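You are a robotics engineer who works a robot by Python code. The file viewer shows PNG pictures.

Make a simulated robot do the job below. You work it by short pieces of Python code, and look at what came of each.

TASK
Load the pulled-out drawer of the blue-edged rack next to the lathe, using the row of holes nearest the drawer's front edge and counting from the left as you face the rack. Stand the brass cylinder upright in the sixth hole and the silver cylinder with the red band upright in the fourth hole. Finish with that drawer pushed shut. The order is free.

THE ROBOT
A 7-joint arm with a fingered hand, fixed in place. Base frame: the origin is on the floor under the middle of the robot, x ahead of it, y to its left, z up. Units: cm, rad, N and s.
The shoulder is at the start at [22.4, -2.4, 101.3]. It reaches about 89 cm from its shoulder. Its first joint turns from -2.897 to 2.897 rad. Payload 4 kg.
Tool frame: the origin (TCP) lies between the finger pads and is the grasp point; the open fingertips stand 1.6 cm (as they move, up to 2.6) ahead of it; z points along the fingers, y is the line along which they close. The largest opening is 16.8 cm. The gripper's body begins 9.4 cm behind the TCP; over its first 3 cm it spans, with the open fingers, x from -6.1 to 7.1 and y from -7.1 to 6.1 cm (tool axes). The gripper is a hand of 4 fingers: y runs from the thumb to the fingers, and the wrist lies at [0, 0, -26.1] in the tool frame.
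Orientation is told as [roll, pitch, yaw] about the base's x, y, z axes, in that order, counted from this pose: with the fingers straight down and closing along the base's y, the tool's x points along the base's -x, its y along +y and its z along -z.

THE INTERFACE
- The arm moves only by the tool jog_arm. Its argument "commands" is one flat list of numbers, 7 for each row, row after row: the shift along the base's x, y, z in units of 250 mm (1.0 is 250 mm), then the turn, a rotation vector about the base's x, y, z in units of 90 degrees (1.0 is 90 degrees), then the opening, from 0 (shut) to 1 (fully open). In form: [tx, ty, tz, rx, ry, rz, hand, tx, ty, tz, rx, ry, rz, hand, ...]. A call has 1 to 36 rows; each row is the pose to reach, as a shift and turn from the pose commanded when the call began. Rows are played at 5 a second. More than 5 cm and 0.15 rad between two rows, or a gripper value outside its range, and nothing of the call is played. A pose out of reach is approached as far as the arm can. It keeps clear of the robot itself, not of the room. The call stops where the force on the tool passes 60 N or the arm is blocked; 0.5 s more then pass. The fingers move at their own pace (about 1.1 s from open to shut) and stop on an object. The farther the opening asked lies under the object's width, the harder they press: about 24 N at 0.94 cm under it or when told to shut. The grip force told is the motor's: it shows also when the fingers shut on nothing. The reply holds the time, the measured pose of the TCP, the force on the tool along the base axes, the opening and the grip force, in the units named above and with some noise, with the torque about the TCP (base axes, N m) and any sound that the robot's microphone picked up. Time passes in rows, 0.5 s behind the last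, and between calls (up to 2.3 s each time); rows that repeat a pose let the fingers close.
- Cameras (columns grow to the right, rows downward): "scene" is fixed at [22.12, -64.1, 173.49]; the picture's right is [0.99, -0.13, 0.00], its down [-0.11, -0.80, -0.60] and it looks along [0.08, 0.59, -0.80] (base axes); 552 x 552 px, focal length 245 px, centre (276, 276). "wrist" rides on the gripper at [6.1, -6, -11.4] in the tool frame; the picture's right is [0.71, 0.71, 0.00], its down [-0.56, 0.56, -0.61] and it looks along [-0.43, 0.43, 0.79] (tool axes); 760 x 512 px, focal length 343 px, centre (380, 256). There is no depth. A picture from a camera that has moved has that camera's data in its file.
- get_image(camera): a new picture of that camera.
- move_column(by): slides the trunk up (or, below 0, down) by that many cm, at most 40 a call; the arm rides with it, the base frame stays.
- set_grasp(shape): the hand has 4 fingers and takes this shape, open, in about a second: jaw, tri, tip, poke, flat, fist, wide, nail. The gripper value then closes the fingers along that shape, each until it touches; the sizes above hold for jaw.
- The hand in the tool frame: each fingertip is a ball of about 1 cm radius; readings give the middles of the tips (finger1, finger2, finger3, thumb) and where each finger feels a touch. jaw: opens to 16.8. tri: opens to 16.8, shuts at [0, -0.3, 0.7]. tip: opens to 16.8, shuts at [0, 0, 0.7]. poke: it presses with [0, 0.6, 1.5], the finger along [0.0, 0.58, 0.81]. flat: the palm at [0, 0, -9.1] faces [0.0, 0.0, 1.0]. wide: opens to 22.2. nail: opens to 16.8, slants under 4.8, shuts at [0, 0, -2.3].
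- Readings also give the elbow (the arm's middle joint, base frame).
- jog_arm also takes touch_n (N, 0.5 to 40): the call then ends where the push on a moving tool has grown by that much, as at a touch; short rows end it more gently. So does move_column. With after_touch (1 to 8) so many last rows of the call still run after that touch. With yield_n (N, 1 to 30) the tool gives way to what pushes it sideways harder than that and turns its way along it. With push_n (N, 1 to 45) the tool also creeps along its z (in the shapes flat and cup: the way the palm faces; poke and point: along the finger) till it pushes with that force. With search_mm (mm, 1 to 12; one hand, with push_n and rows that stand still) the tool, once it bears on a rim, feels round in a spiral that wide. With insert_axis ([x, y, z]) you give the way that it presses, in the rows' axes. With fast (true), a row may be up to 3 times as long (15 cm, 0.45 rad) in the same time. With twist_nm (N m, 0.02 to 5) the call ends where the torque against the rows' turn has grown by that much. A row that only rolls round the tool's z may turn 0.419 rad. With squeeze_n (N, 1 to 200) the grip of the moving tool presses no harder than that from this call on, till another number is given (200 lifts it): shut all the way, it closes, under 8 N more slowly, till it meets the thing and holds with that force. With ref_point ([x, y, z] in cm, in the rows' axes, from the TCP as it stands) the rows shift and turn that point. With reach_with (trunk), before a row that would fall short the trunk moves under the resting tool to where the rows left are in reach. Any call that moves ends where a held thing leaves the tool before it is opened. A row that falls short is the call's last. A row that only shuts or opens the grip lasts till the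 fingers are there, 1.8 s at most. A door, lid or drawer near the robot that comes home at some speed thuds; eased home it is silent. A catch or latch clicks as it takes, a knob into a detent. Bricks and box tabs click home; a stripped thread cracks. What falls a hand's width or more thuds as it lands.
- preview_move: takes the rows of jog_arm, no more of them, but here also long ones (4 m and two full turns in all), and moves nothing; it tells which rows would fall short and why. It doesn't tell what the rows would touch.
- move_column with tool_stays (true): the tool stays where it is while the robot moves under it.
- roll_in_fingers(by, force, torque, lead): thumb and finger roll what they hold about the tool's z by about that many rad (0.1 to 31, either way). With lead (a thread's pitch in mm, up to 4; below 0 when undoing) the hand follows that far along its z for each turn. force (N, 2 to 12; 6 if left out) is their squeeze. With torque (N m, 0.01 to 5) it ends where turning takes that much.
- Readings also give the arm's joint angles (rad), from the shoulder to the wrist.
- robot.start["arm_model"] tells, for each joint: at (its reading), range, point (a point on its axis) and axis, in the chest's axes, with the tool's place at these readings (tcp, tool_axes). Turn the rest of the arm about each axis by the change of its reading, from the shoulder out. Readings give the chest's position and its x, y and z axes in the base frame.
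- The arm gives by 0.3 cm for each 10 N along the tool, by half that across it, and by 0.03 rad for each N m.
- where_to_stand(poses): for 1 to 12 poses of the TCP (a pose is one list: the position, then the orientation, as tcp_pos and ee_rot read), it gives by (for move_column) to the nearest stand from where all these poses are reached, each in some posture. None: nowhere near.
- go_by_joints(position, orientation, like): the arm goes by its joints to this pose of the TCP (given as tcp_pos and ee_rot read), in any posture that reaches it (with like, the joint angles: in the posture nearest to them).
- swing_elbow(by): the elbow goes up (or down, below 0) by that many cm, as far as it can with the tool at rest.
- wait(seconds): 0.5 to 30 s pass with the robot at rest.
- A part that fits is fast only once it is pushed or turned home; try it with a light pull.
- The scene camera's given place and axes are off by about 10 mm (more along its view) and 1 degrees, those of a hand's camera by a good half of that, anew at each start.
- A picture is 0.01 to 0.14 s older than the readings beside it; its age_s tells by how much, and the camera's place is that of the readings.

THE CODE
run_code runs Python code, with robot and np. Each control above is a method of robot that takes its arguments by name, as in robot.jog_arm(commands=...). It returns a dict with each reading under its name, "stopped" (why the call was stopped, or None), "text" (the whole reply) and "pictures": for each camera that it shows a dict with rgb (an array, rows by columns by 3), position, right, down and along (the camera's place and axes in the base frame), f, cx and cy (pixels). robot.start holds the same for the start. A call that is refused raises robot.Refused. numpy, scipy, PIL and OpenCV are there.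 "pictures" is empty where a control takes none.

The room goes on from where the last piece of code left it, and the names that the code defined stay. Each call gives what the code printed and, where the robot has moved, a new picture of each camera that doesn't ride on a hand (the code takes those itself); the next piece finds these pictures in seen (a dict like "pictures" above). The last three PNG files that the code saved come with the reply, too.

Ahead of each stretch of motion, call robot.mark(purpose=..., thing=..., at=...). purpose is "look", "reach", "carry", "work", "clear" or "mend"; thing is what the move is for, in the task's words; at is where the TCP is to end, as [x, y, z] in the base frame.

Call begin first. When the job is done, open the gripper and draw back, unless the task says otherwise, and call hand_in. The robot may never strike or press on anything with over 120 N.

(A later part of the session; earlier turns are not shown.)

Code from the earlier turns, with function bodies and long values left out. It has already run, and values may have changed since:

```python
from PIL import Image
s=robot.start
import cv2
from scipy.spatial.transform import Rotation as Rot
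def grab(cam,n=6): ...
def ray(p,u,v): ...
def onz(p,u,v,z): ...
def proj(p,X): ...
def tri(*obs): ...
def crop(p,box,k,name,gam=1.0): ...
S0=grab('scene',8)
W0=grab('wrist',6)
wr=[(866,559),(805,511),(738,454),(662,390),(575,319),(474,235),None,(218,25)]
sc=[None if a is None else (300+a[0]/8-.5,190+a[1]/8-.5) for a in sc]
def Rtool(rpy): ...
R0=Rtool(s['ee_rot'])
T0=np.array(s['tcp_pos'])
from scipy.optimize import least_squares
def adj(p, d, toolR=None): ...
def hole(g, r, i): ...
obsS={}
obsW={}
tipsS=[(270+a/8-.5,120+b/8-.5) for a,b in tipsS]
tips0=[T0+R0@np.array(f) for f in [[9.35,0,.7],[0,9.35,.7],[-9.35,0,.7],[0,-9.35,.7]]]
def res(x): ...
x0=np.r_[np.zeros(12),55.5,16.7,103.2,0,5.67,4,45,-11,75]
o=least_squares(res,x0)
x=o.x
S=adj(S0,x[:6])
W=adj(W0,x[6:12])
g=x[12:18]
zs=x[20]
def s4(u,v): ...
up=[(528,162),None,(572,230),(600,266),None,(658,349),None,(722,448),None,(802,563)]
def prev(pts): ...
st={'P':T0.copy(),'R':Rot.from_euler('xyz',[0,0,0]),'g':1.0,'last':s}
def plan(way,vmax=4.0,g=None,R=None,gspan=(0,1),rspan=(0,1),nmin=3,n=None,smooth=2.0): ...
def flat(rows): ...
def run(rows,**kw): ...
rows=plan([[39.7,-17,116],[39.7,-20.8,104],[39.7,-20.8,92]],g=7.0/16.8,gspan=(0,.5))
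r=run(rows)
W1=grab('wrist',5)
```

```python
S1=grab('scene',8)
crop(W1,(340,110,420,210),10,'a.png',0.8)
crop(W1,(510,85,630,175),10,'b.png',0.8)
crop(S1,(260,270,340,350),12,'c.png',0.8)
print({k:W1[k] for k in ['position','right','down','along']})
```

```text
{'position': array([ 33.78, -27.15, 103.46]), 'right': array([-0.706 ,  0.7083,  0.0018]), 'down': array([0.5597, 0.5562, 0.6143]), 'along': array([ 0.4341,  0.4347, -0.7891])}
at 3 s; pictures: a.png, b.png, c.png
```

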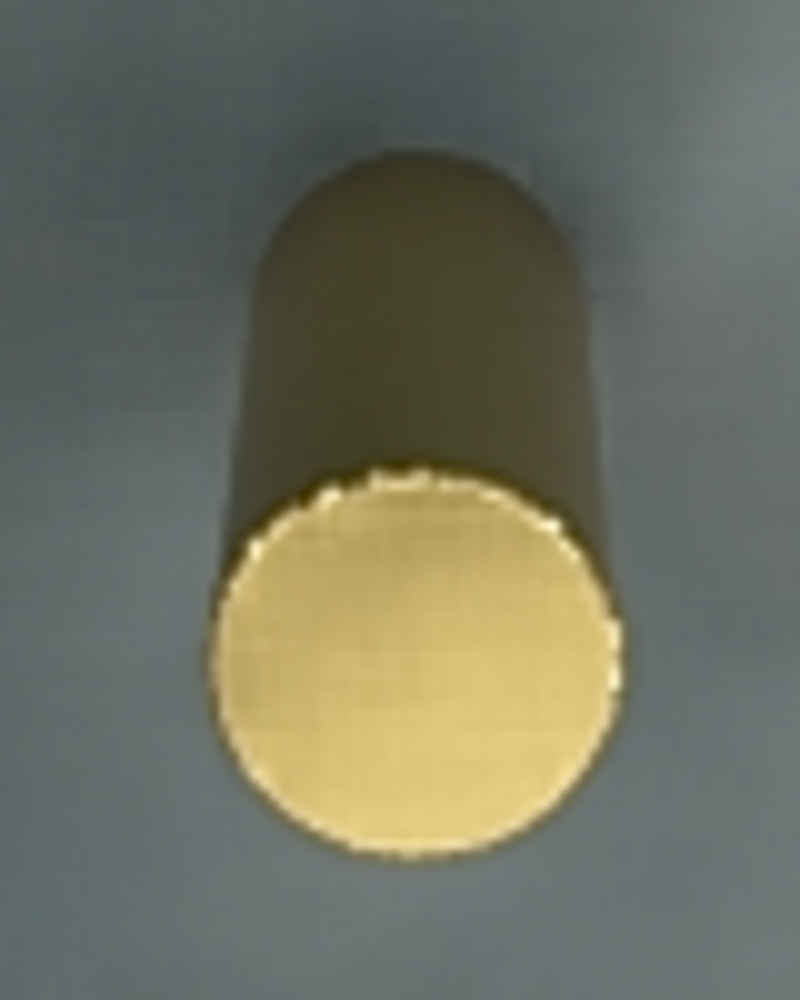

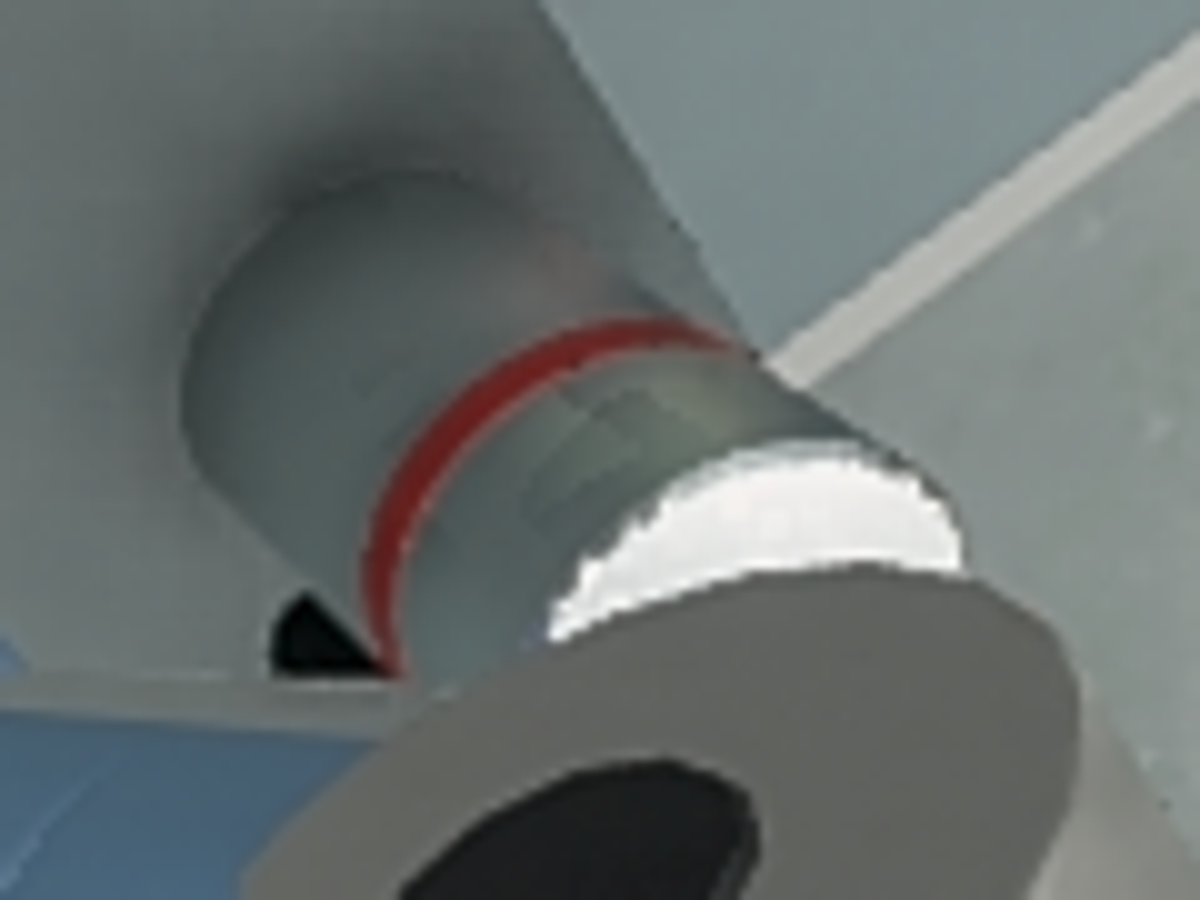

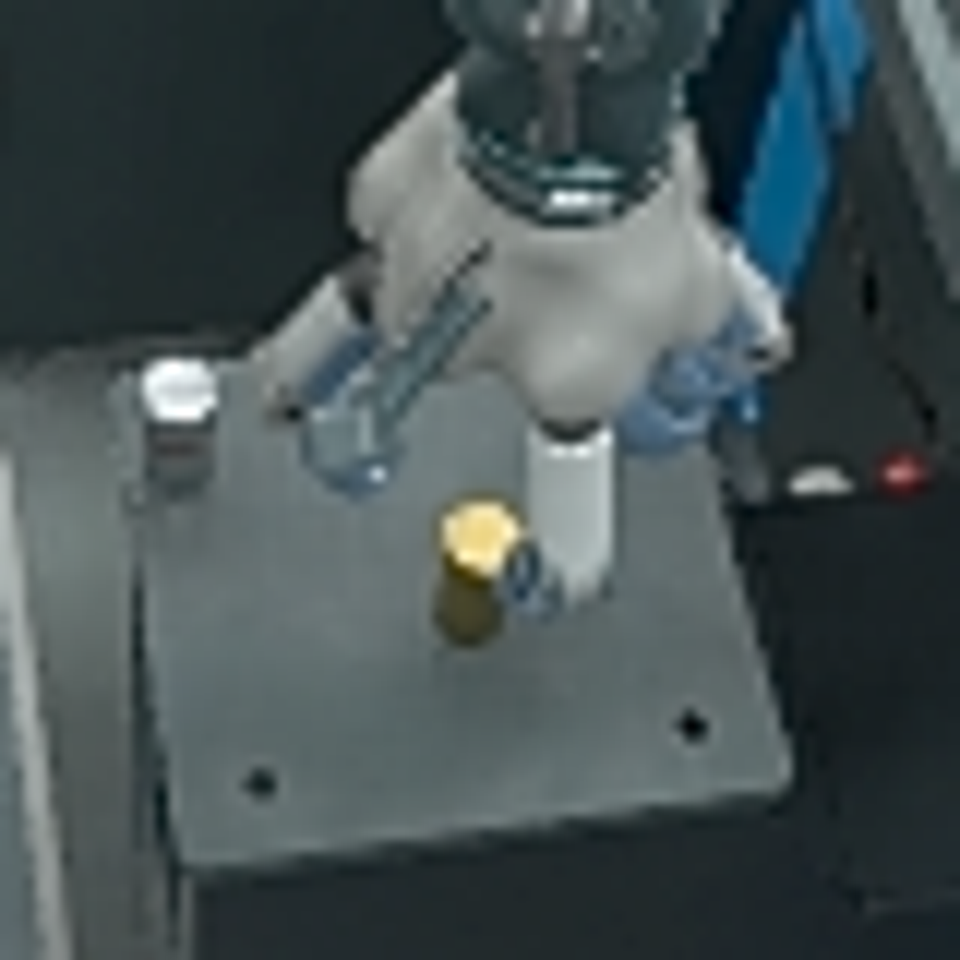

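```python
def cv_(box,k,l): return [(box[0]+u/k-.5,box[1]+v/k-.5) for u,v in l]
def rimres(p,pts,c,rad,sig):
    out=[]
    for u,v in pts:
        X=onz(p,u,v,c[2]); out.append((np.linalg.norm(X[:2]-c[:2])-rad)*p['f']/((X-p['position'])@p['along'])/sig)
    return np.array(out)
bt=cv_((340,110),10,[(207,670),(630,660),(418,863),(415,462)])
bb=cv_((340,110),10,[(420,148),(265,255),(578,245),(320,185),(520,185)])
sb=cv_((510,85),10,[(181,400),(200,320),(260,230),(340,183),(420,170),(200,470)])
stp=cv_((510,85),10,[(545,620),(595,545),(675,475),(780,438),(860,440),(930,485),(963,550)])
T1=np.array([39.7,-20.93,92.03]);R1=Rtool([0,0,0])
def toolpose(p):
    # tool pose that belongs to a wrist picture, from the nominal mount
    C=np.array([p['right'],p['down'],p['along']]).T;u,_,vt=np.linalg.svd(C);C=u@vt
    R=C@Cm.T; return p['position']-R@pm,R
_ps=[robot.get_image(camera='wrist') for _ in range(1)]
print(_ps[0]['text'])
Cm=np.array([[0.7071,0.7071,0],[-0.558,0.558,-0.6143],[-0.4344,0.4344,0.7891]]).T;u,_,vt=np.linalg.svd(Cm);Cm=u@vt
print(R0.T@(W0['position']-T0),R1.T@(W1['position']-T1))
pm=np.array([6.05,-6.15,-11.4])
def res2(x):
    r=[res(x[:21])]
    S=adj(S0,x[:6]);W=adj(W1,x[6:12]);zs=x[20]
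    bx,by,bh,br,sx,sy,sh,sr=x[21:29]
    r.append((proj(W,x[18:21])-[397,259])/0.6)
    r.append(rimres(W,bt,np.array([bx,by,zs+bh]),br,.4)); r.append(rimres(W,bb,np.array([bx,by,zs]),br,.4))
    r.append(rimres(W,stp,np.array([sx,sy,zs+sh]),sr,.7)); r.append(rimres(W,sb,np.array([sx,sy,zs]),sr,.7))
    r.append((proj(S,[bx,by,zs+bh])-cv_((255,280),10,[(452,348)])[0])/.4)
    r.append((proj(S,[sx,sy,zs+sh])-cv_((255,280),10,[(200,226)])[0])/.4)
    r.append([(sr-br)/.05])
    Tt,Rt=toolpose(W1)
    for q in ([2.2,-2.2,.7],[-2.2,2.2,.7]): r.append([(proj(W,Tt+Rt@q)[0]-379.2)/1.5])
    return np.concatenate(r)
o=least_squares(res2,np.r_[x[:21],39.7,-20.8,6,1.3,30.5,-13.6,6,1.3]); x=o.x
np.set_printoptions(suppress=True,linewidth=160)
print(x.round(3),o.cost)
print(np.sqrt(np.diag(np.linalg.inv(o.jac.T@o.jac))).round(3))
```

```text
taken
[  6.10864694  -6.18135303 -11.34993865] [  5.92  -6.22 -11.43]
[  1.328  -0.074   0.6    -0.016   0.011   0.005   0.198   0.124  -0.295   0.001  -0.006  -0.007  54.469  14.86  105.741   0.004   5.293   4.735  46.586
 -12.031  78.712  39.894 -20.816   5.836   1.276  30.572 -13.812   5.767   1.218] 14.03723724347647
[0.457 0.344 0.381 0.004 0.005 0.003 0.074 0.178 0.326 0.003 0.004 0.003 0.216 0.236 0.248 0.004 0.021 0.025 0.223 0.235 0.319 0.197 0.206 0.084 0.018 0.194
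 0.23  0.065 0.026]
at 3 s; pictures: none, as the robot has not moved
```

```python
robot.mark(purpose='reach',thing='brass cylinder',at=[39.88,-20.78,83.6])
rows=plan([[39.88,-20.78,88],[39.88,-20.78,83.6]],vmax=2.5,g=4.8/16.8)
rows+=[(rows[-1][0],np.zeros(3),0.0)]
r=run(rows,squeeze_n=20)
W2=grab('wrist',5)
Image.fromarray(W2['rgb']).resize((1520,1024),Image.BICUBIC).save('b.png')
```

```text
time_s: 6.1
tcp_pos: [40.0, -20.96, 83.56]
ee_rot: [-0.001, -0.001, 0.0]
contact_force: [-0.1, 0.4, 0.2]
torque: [-0.06, 0.01, 0.01]
gripper_width: 2.25
grip_force: 14.4
shape: jaw
fingertips: [[2.18, 0.03, 0.67], [0.08, 1.73, 0.63], [-1.78, -0.04, 0.59], [-0.04, -1.99, 0.59]]
touch: [[1.49, -0.09, 0.65], [0.12, 1.14, 0.63], [-1.05, 0.05, 0.56], [0.13, -1.29, 0.6]]
joint angles: [0.632, -0.136, 0.187, 2.538, 0.0, 0.417, -2.065]
elbow: [26.71, -13.88, 134.08]
joints allow a turn about the tool's z of: [5.411, -1.047]
trunk travel left (down, up): [-57.7, 1.3]
chest position: [0.1, 0.01, 109.28]
chest axes: [[1.0, 0.0, -0.0001], [0.0, 1.0, 0.0001], [0.0001, -0.0001, 1.0]]
at 6 s; pictures: scene, b.png
```

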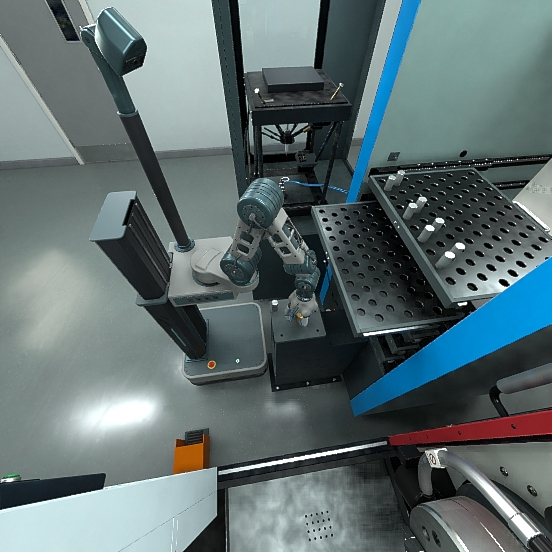

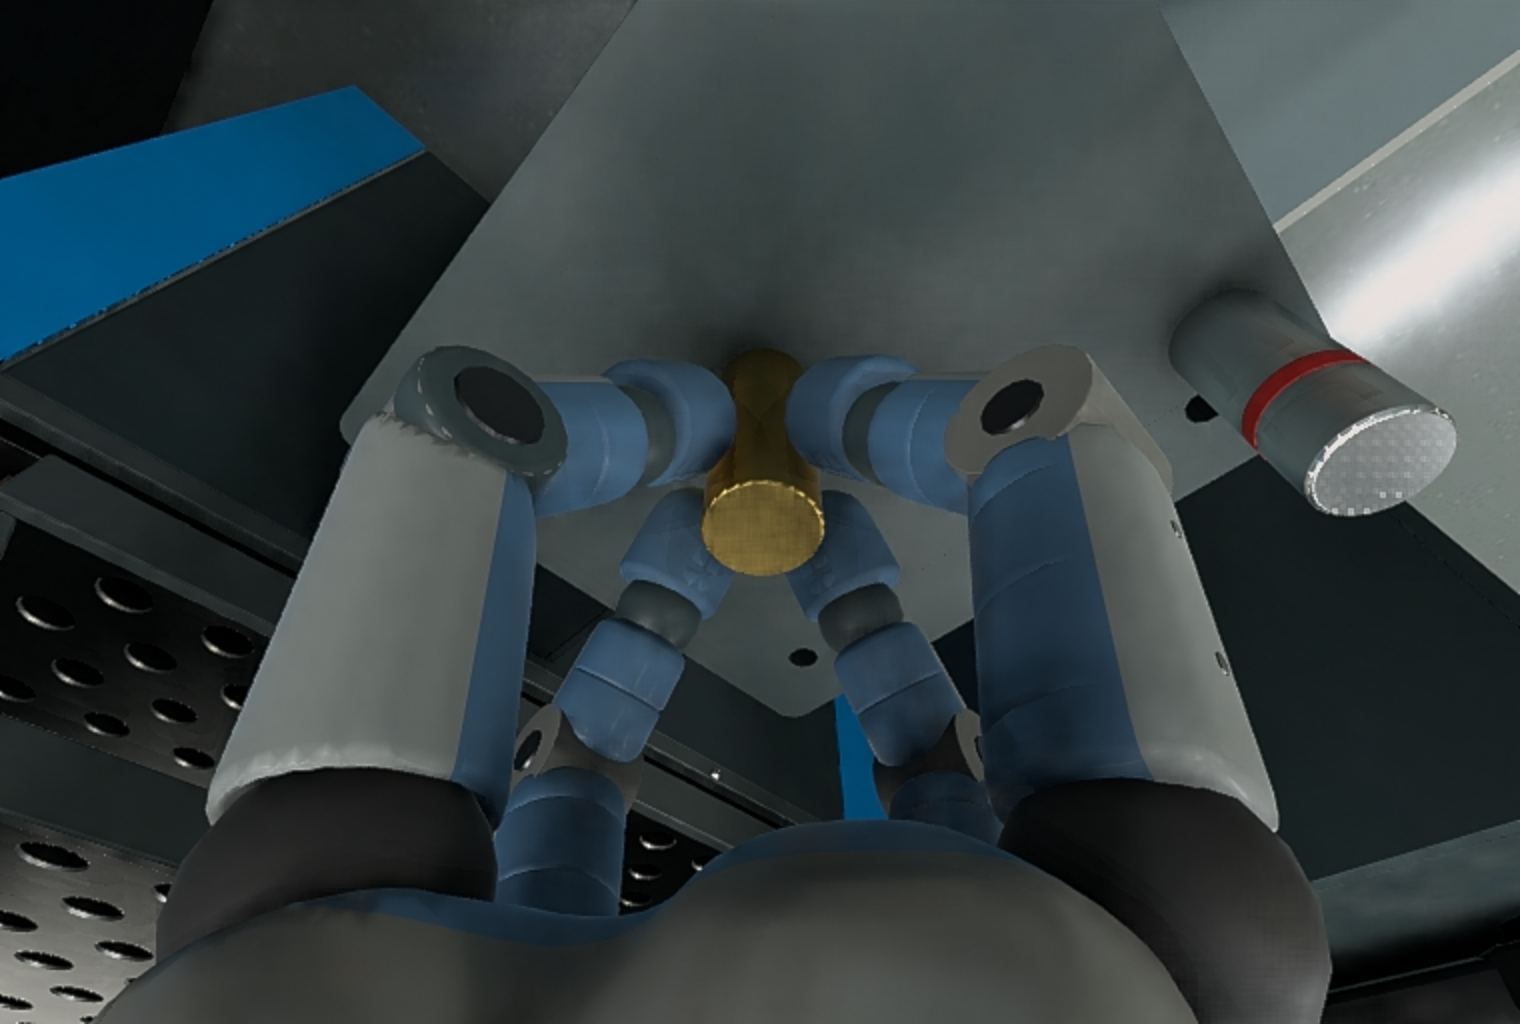

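```python
r2=r
crop(W2,(335,160,435,340),7,'a.png',0.7)
crop(W2,(570,130,740,270),8,'b.png',0.8)
print(W2['position'],toolpose(W2)[0])
```

```text
[ 33.84 -26.95  94.98] [ 39.90824832 -20.78346526  83.59864632]
at 6 s; pictures: a.png, b.png
```

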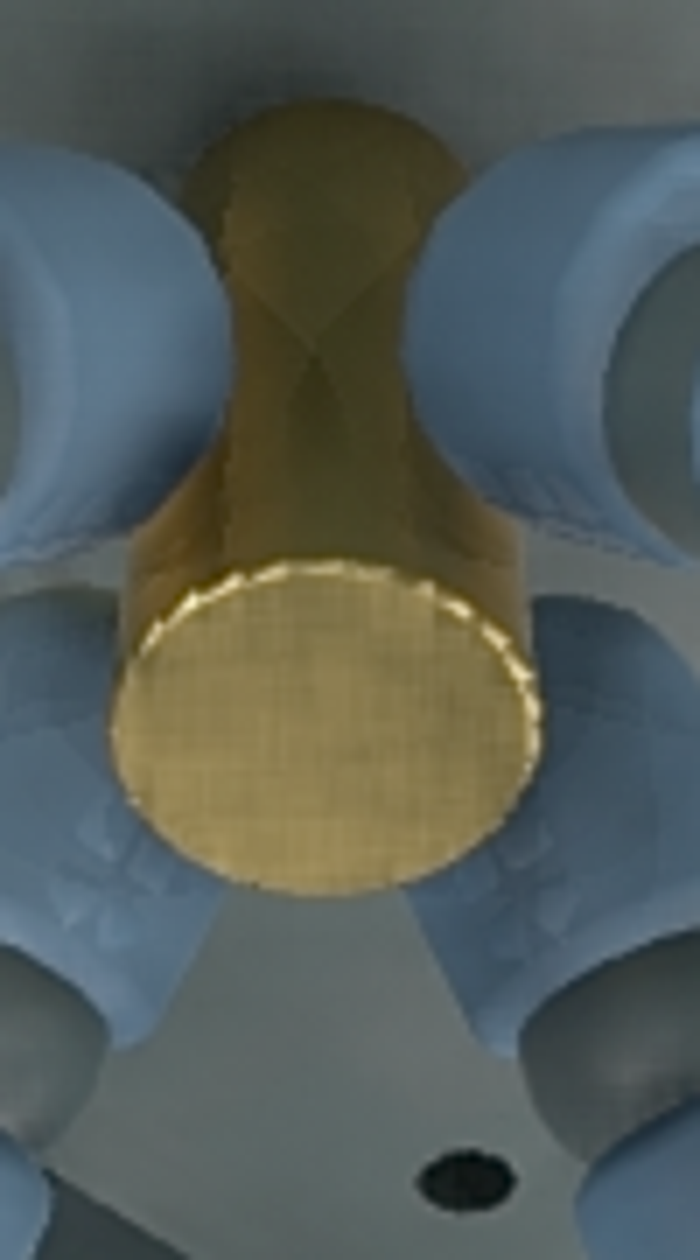

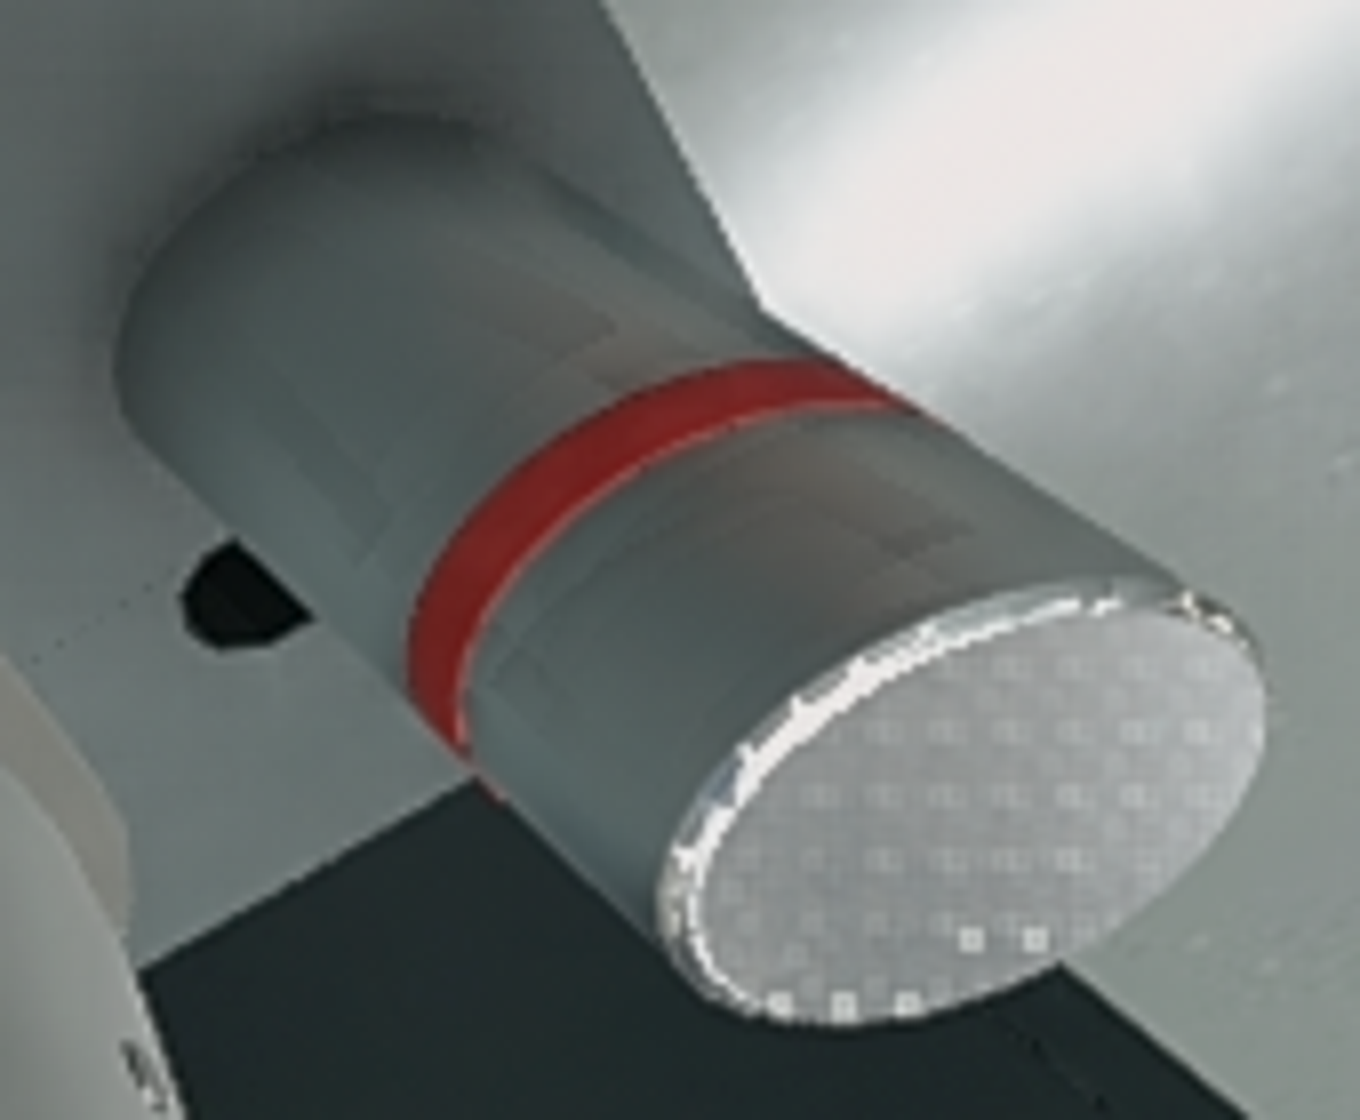

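```python
bt2=cv_((335,160),7,[(110,735),(543,725),(325,897),(325,555),(160,835),(490,835)])
bb2=cv_((335,160),7,[(325,98),(240,122),(410,122),(195,170),(455,160)])
sb2=cv_((570,130),8,[(115,370),(135,295),(200,205),(290,135),(380,113),(450,122)])
st2=cv_((570,130),8,[(660,900),(700,795),(800,690),(940,610),(1100,578),(1230,615),(1267,700),(1220,820),(1060,962),(850,1026),(710,995)])
def pj(p,d): return adj(p,np.r_[d,0,0,0])
def res3(x):
    S=adj(S0,x[:6]);zs=x[20];g=x[12:18]
    bx,by,bh,br,sx,sy,sh,sr=x[21:29]
    Wa=pj(adj(W0,x[6:12]),x[29:32]);Wb=pj(adj(W1,x[6:12]),x[32:35]);Wc=pj(adj(W2,x[6:12]),x[35:38])
    r=[x[:3]/1.0,x[3:6]/0.017,x[6:9]/0.5,x[9:12]/0.009,x[29:38]/0.07]
    for k,a in obsS.items(): r.append((proj(S,hole(g,*k))-a)/0.4)
    for k,a in obsW.items(): r.append((proj(Wa,hole(g,*k))-a)/0.8)
    for X,a in zip(tips0,tipsS): r.append((proj(S,X)-a)/0.7)
    r.append((proj(S,x[18:21])-[309.5,300.5])/0.4); r.append((proj(Wa,x[18:21])-[330.8,15.2])/0.6)
    r.append((proj(Wb,x[18:21])-[397,259])/0.6); r.append((proj(Wc,x[18:21])-cv_((335,160),7,[(467,1182)])[0])/.5)
    for W,a,b,c,d in ((Wb,bt,bb,stp,sb),(Wc,bt2,bb2,st2,sb2)):
        r.append(rimres(W,a,np.array([bx,by,zs+bh]),br,.5)); r.append(rimres(W,b,np.array([bx,by,zs]),br,.5))
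        r.append(rimres(W,c,np.array([sx,sy,zs+sh]),sr,.8)); r.append(rimres(W,d,np.array([sx,sy,zs]),sr,.8))
    r.append((proj(S,[bx,by,zs+bh])-cv_((255,280),10,[(452,348)])[0])/.4)
    r.append((proj(S,[sx,sy,zs+sh])-cv_((255,280),10,[(200,226)])[0])/.4)
    r.append([(sr-br)/.05])
    # fingers' touch points put the brass axis at tool (0.2,-0.1)
    r.append((np.array([bx,by])-[39.9-.2,-20.82-.1])/.08)
    Tt,Rt=toolpose(W1);W=adj(W1,x[6:12])
    for q in ([2.2,-2.2,.7],[-2.2,2.2,.7]): r.append([(proj(W,Tt+Rt@q)[0]-379.2)/1.5])
    return np.concatenate(r)
o=least_squares(res3,np.r_[x[:29],np.zeros(9)]); x=o.x
print(x.round(3),o.cost)
print(np.sqrt(np.diag(np.linalg.inv(o.jac.T@o.jac))).round(3))
g=x[12:18]; print(hole(g,0,6),hole(g,0,4))
```

```text
[  1.281  -0.016   0.448  -0.015   0.011   0.007   0.205   0.001  -0.542   0.     -0.006  -0.005  54.34   14.653 105.898   0.002   5.289   4.728  46.379
 -12.177  78.851  39.717 -20.91    5.829   1.263  30.4   -13.85    5.731   1.252  -0.019   0.007  -0.008   0.059   0.039   0.024  -0.039  -0.046  -0.027] 25.551730205682226
[0.442 0.329 0.282 0.003 0.005 0.004 0.068 0.144 0.171 0.002 0.004 0.003 0.149 0.168 0.208 0.005 0.023 0.025 0.093 0.099 0.237 0.065 0.066 0.045 0.012 0.092
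 0.09  0.04  0.013 0.061 0.067 0.068 0.044 0.047 0.059 0.044 0.054 0.055]
[ 54.40429519 -11.79296935 105.89755355] [ 54.37877325  -1.2144509  105.89755355]
at 6 s; pictures: none, as the robot has not moved
```

```python
robot.mark(purpose='carry',thing='brass cylinder',at=[54.55,-11.68,113.2])
rows=plan([[39.88,-20.78,96],[39.88,-19.5,112],[43,-16.5,117],[54.55,-11.68,117],[54.55,-11.68,113.2]],vmax=3.8)
for p,r_,g_ in rows: print(p.round(1),round(g_,2))
print(robot.preview_move(commands=flat(rows))['text'])
r=run(rows); r3=r
W3=grab('wrist',5)
Image.fromarray(W3['rgb']).resize((1520,1024),Image.BICUBIC).save('b.png')
```

```text
[ 39.9 -20.8  84.9] 0.0
[ 39.9 -20.8  87.4] 0.0
[ 39.9 -20.8  91.2] 0.0
[ 39.9 -20.7  94.9] 0.0
[ 39.9 -20.5  98.7] 0.0
[ 39.9 -20.3 102.5] 0.0
[ 39.9 -19.9 106.3] 0.0
[ 40.2 -19.4 110. ] 0.0
[ 41.  -18.5 113.6] 0.0
[ 43.2 -16.8 116. ] 0.0
[ 46.5 -15.1 116.9] 0.0
[ 49.9 -13.6 117. ] 0.0
[ 53.4 -12.2 116.4] 0.0
[ 54.5 -11.7 114.5] 0.0
[ 54.6 -11.7 113.2] 0.0
every row is in reach
fingertips at the last pose, as now bent (base frame): [[52.3, -11.7, 112.5], [54.5, -9.9, 112.6], [56.2, -11.7, 112.6], [54.5, -13.7, 112.6]]
time_s: 9.7
tcp_pos: [54.55, -11.73, 112.99]
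ee_rot: [-0.001, -0.001, 0.0]
contact_force: [0.4, -1.0, -2.4]
torque: [-0.01, 0.02, 0.02]
gripper_width: 2.25
grip_force: 19.6
shape: jaw
fingertips: [[2.1, 0.04, 0.61], [0.03, 1.68, 0.55], [-1.48, -0.05, 0.58], [-0.04, -1.99, 0.59]]
touch: [[1.5, -0.07, 0.68], [0.11, 1.15, 0.56], [-1.04, -0.11, 0.57], [0.08, -1.38, 0.59]]
joint angles: [0.337, -0.147, 0.047, 1.513, -0.002, 1.581, -1.758]
elbow: [26.41, -6.52, 135.54]
joints allow a turn about the tool's z of: [5.236, -1.745]
trunk travel left (down, up): [-57.7, 1.3]
chest position: [0.11, 0.02, 109.28]
chest axes: [[1.0, 0.0, -0.0002], [0.0, 1.0, 0.0], [0.0002, 0.0, 1.0]]
at 10 s; pictures: scene, b.png
```

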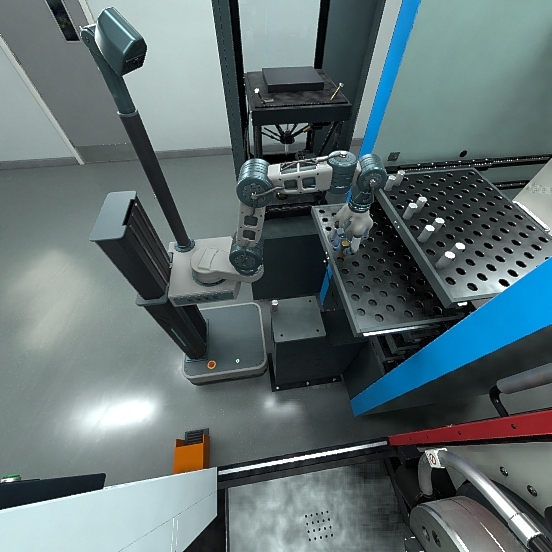

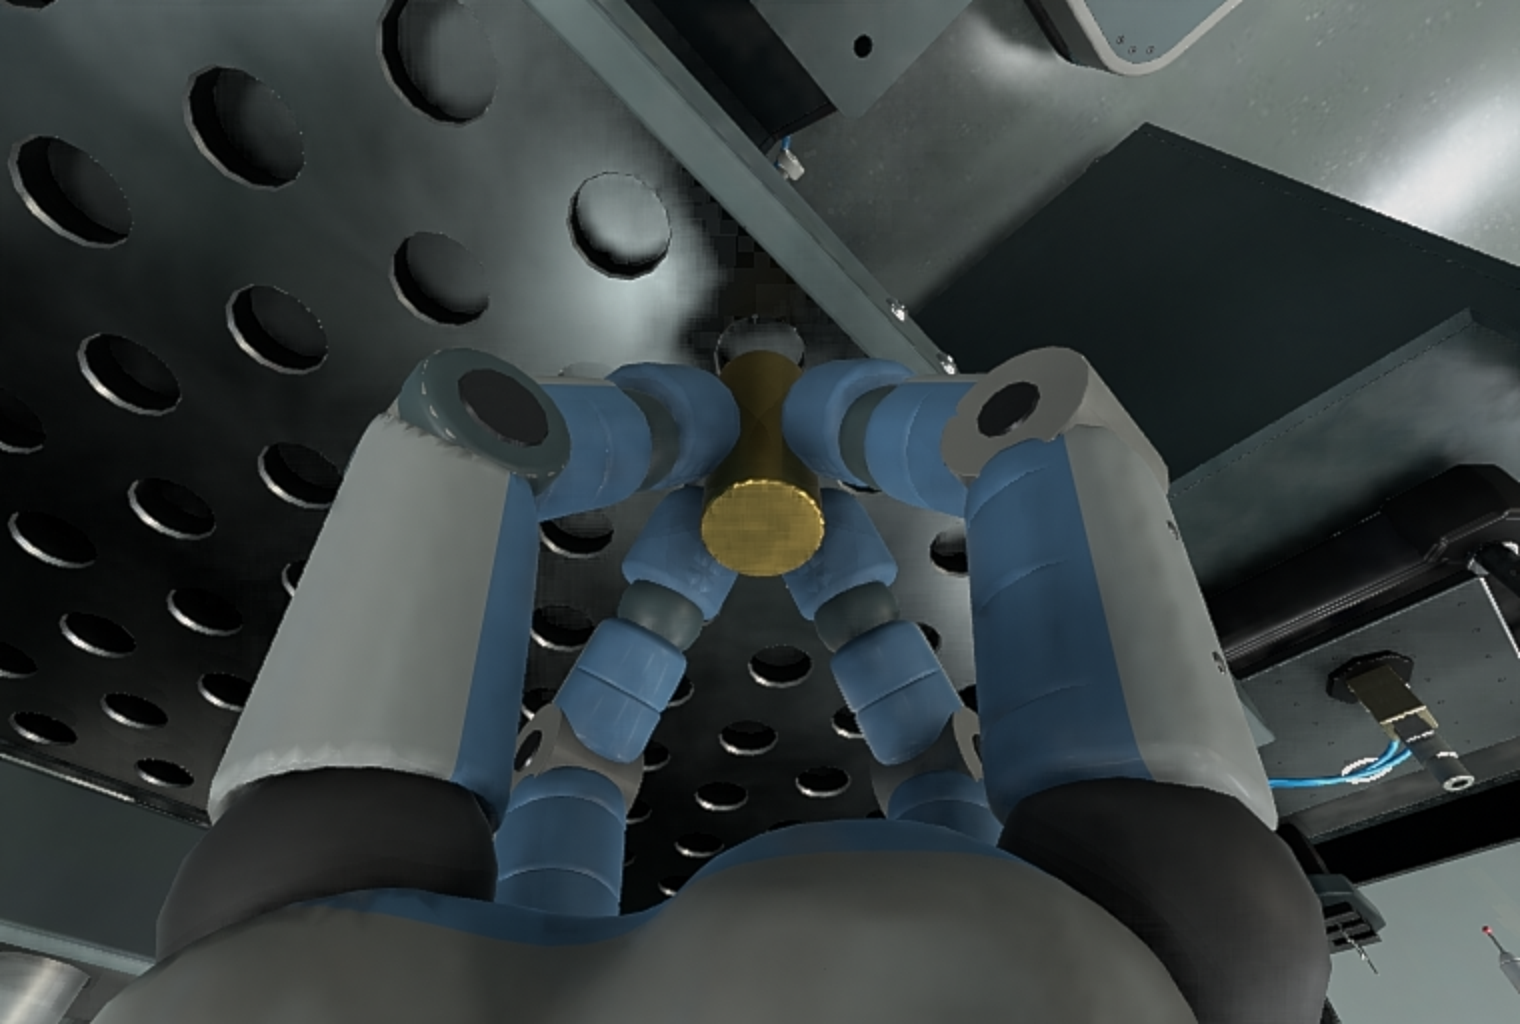

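```python
def circ(c,rad,n=60):
    a=np.linspace(0,2*np.pi,n); return np.array(c)+rad*np.c_[np.cos(a),np.sin(a),0*a]
def overlay(p,box,k,name,circles,gam=0.7,labels=()):
    a=((p['rgb']/255.)**gam*255).astype(np.uint8)
    im=Image.fromarray(a).crop(box); im=np.array(im.resize((im.width*k,im.height*k),Image.BICUBIC))
    for c,rad,col in circles:
        for X in circ(c,rad,40):
            q=(proj(p,X)+.5-box[:2])*k
            if np.all(np.abs(q)<5000): cv2.circle(im,(int(q[0]),int(q[1])),1,col,-1)
    for X,t in labels:
        q=(proj(p,X)+.5-box[:2])*k; cv2.putText(im,t,(int(q[0])-8,int(q[1])+8),0,0.7,(255,255,0),2)
    Image.fromarray(im).save(name)
Wd=adj(W3,x[6:12]);S=adj(S1,x[:6])
overlay(Wd,(0,0,500,420),3,'a.png',[(hole(g,r_,i),1.45,(255,0,0)) for r_ in range(5) for i in range(1,10)],labels=[(hole(g,0,i),str(i)) for i in range(1,9)])
overlay(S,(300,190,420,350),7,'b.png',[],labels=[(hole(g,0,i)+[-2.5,0,0],str(i)) for i in range(1,11)])
crop(W3,(270,70,430,230),7,'c.png',0.6)
```

```text
at 10 s; pictures: a.png, b.png, c.png
```

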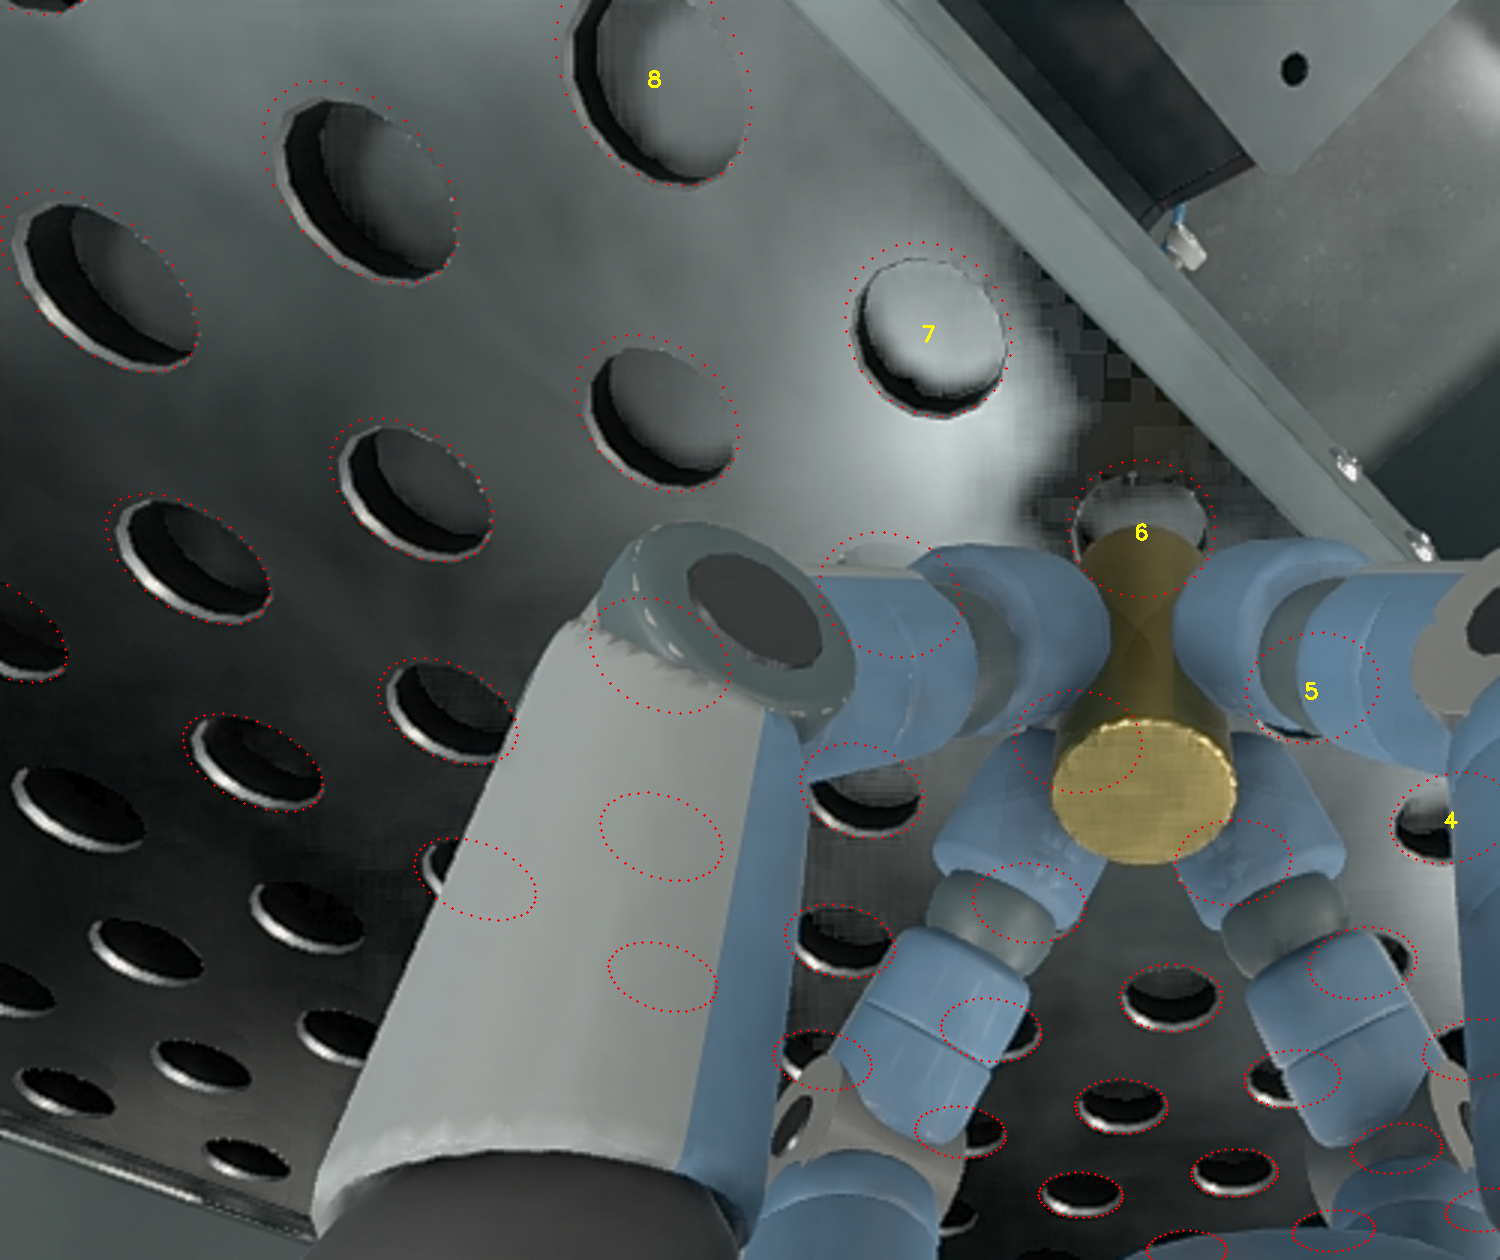

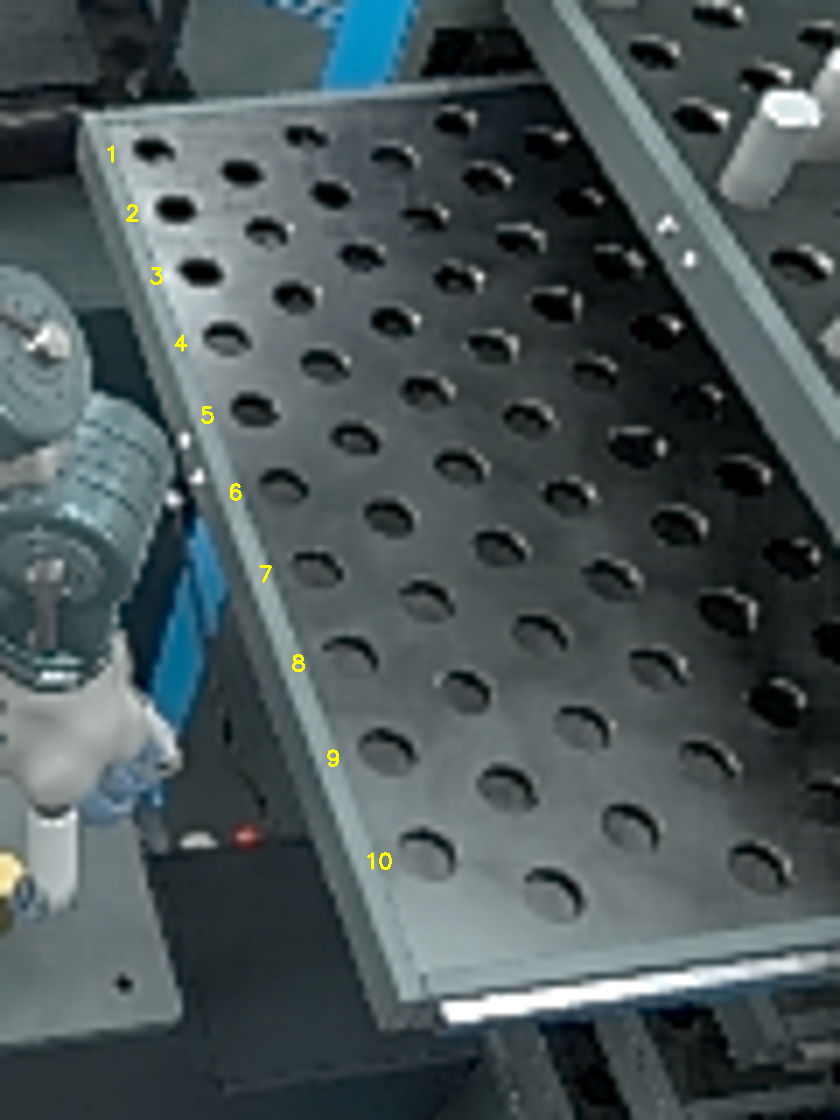

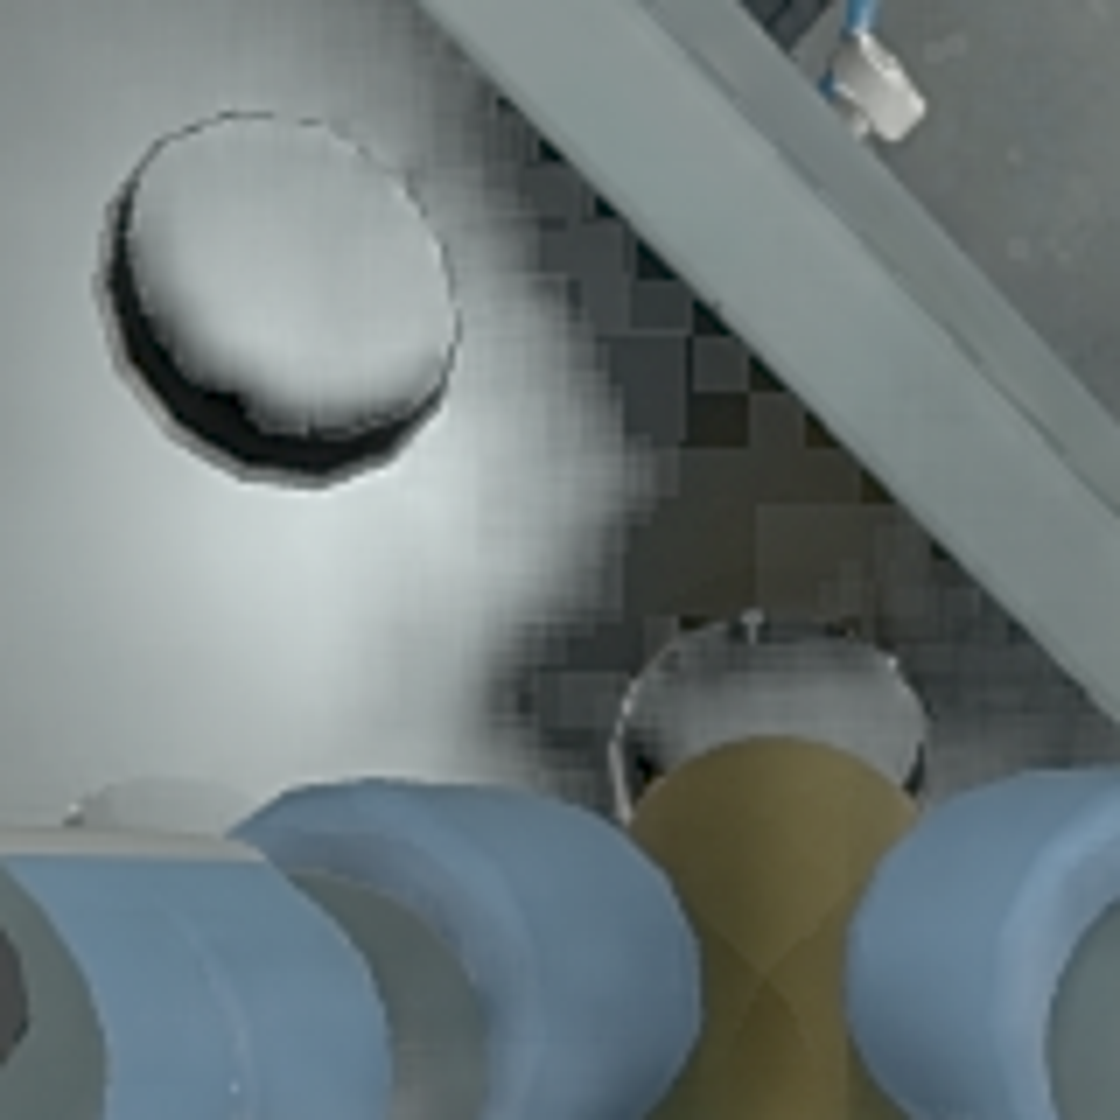

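```python
ext3={(0,7):(852,1008,257,420),(1,7):(583,None,347,489),(1,8):(275,457,97,284),(2,8):(338,492,426,562),(2,9):(12,198,203,373),
(3,8):(116,272,499,624),(3,7):(386,None,663,764),(4,8):(191,322,715,809),(0,8):(566,None,None,190),(0,6):(1071,1209,474,None),
(2,4):(1126,1217,967,1031),(3,3):(1080,1164,1080,1133),(3,2):(1195,1274,1150,1196),(4,3):(1043,1120,1173,1215),(0,4):(1395,None,None,None),(0,5):(None,None,None,739)}
def projN(p,X):
    r=X-p['position']; z=r@p['along']
    return np.c_[p['cx']+p['f']*(r@p['right'])/z,p['cy']+p['f']*(r@p['down'])/z]
def extres(p,c,rad,e,k=3,off=(0,0)):
    q=projN(p,circ(c,rad,181)); m=[q[:,0].min(),q[:,0].max(),q[:,1].min(),q[:,1].max()]
    return [m[j]-(off[j//2]+e[j]/k-.5) for j in range(4) if e[j] is not None]
def res4(x):
    r=[res3(x[:38]),x[38:41]/.07]
    W=pj(adj(W3,x[6:12]),x[38:41]);g=x[12:18]
    for k,e in ext3.items(): r.append(np.array(extres(W,hole(g,*k),x[41],e))/.6)
    r.append((proj(W,x[18:21])-[1294/3-.5,69/3-.5])/.6)
    return np.concatenate(r)
o=least_squares(res4,np.r_[x[:38],0,0,0,1.38]); x=o.x
print(x.round(3),o.cost)
g=x[12:18]; print(hole(g,0,6),hole(g,0,4))
Wd=pj(adj(W3,x[6:12]),x[38:41])
for k,e in ext3.items(): print(k,np.round(extres(Wd,hole(g,*k),x[41],e),1),end=' ')
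# brass foot and top in this picture
zf=x[20]+(toolpose(W3)[0][2]-toolpose(W2)[0][2]); print('\nfoot z',zf,toolpose(W3)[0])
foot=cv_((270,70),7,[(775,735),(700,755),(850,757),(645,805),(905,808)])
f_=least_squares(lambda c:rimres(Wd,foot,np.r_[c,zf],x[24],.5),[54.4,-11.8]); print('foot',f_.x,f_.fun.round(1))
t_=least_squares(lambda c:np.array(extres(Wd,np.r_[c,zf+x[23]],x[24],(1052,1237,718,864))),[54.4,-11.8]); print('top',t_.x,t_.fun.round(1))
overlay(Wd,(270,70,430,300),5,'a.png',[(hole(g,0,i),x[41],(255,0,0)) for i in (6,7)]+[(np.r_[f_.x,zf],x[24],(0,255,0)),(np.r_[t_.x,zf+x[23]],x[24],(0,255,0))])
```

```text
[  1.552   0.123   0.34   -0.014   0.007   0.006   0.175  -0.038  -0.567  -0.001  -0.004  -0.007  54.365  14.795 105.804   0.004   5.304   4.72   46.363
 -12.13   78.816  39.709 -20.91    5.83    1.266  30.35  -13.857   5.737   1.257  -0.005   0.025   0.019   0.052   0.045   0.017  -0.039  -0.046  -0.014
   0.001  -0.025  -0.033   1.368] 47.62098222584766
[ 54.47708621 -11.72715251 105.80391054] [ 54.4323446   -1.11838081 105.80391054]
(0, 7) [-0.1 -0.4 -0.1 -0.7] (1, 7) [ 0.3 -0.2  1.2] (1, 8) [-0.1  0.1 -0.3  0.3] (2, 8) [ 0.6 -0.1  0.4 -0.5] (2, 9) [ 0.4  0.  -0.4 -0.5] (3, 8) [ 0.1 -0.9  0.6 -0.4] (3, 7) [ 0.2  0.3 -0.3] (4, 8) [0.2 0.1 1.  0.3] (0, 8) [-0.3 -0.5] (0, 6) [ 0.6  0.2 -1. ] (2, 4) [-1.   0.7  0.1 -0.3] (3, 3) [-0.5  0.4  0.3 -0.4] (3, 2) [-0.4  0.3  0.  -0.5] (4, 3) [-0.2  0.4  0.1  0.2] (0, 4) [-1.] (0, 5) [1.6] 
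foot z 108.25305596932273 [ 54.52173318 -11.66950298 113.03588467]
foot [ 54.40902822 -11.75901594] [ 1.6  0.2  0.1 -1.7 -1.6]
top [ 54.31704914 -11.7433676 ] [-0.3  0.3  0.2 -0.2]
at 10 s; pictures: a.png
```

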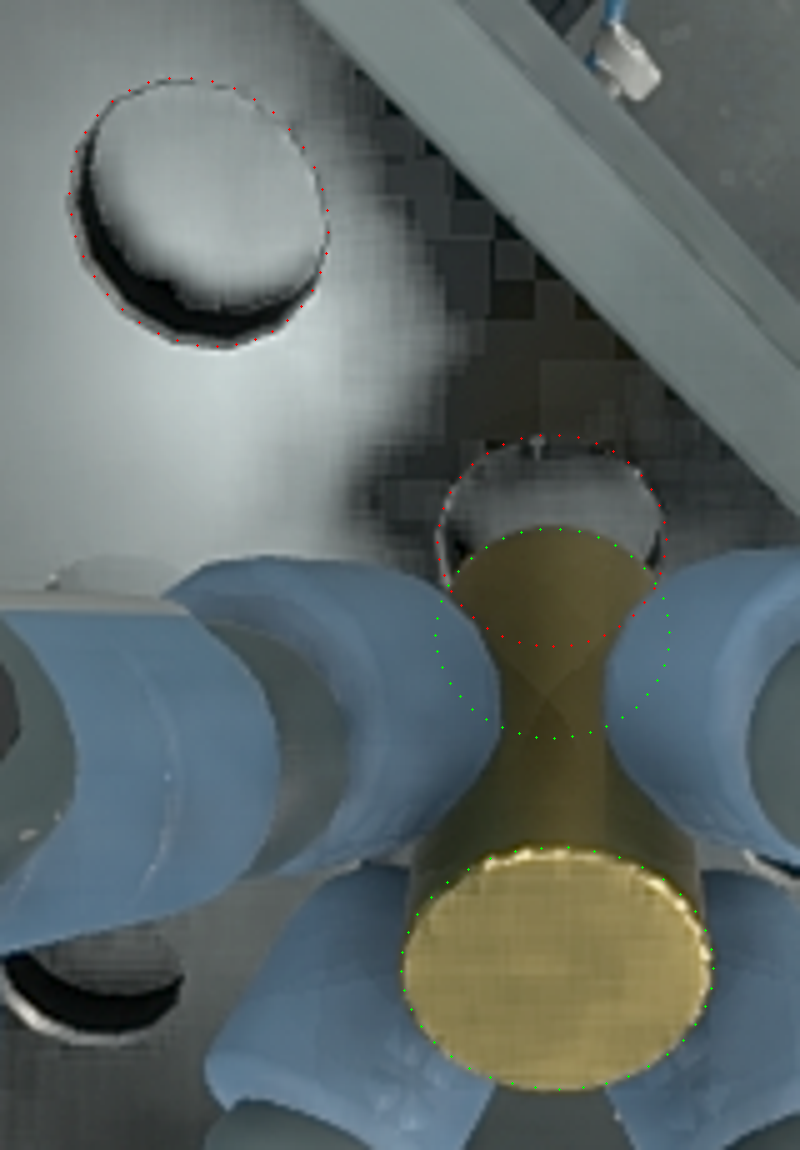

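```python
P=st['P']+[0.08,0.04,0]
robot.mark(purpose='carry',thing='brass cylinder',at=[P[0],P[1],109.4])
rows=[(np.array([P[0],P[1],113.2-d]),np.zeros(3),0.0) for d in (0.5,1.0,1.5,1.9,2.2,2.5,2.8,3.1,3.35,3.6,3.85,4.1,4.35,4.6)]
r=run(rows,touch_n=4); r4=r
W4=grab('wrist',4)
print(toolpose(W4)[0])
crop(W4,(230,70,530,330),4,'a.png',0.7)
```

```text
time_s: 12.7
tcp_pos: [54.59, -11.79, 109.49]
ee_rot: [-0.001, -0.003, 0.0]
contact_force: [1.8, -0.9, -2.6]
torque: [0.0, -0.07, -0.01]
gripper_width: 2.24
grip_force: 19.7
shape: jaw
fingertips: [[2.1, 0.04, 0.61], [0.03, 1.68, 0.55], [-1.53, -0.09, 0.51], [-0.04, -1.99, 0.59]]
touch: [[1.48, -0.09, 0.57], [0.1, 1.1, 0.63], [-0.97, -0.14, 0.58], [0.06, -1.42, 0.66]]
joint angles: [0.342, -0.157, 0.037, 1.651, -0.002, 1.45, -1.752]
elbow: [26.05, -6.2, 135.51]
joints allow a turn about the tool's z of: [5.061, -1.396]
trunk travel left (down, up): [-57.7, 1.3]
chest position: [0.13, 0.01, 109.27]
chest axes: [[1.0, 0.0, -0.0004], [0.0, 1.0, 0.0001], [0.0004, -0.0001, 1.0]]
stopped in row 13: the force on the tool changed by as much as was asked; the commanded pose now lies on the row's line, as far along as the tool got
[ 54.50297924 -11.67679173 109.38855956]
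at 13 s; pictures: scene, a.png
```

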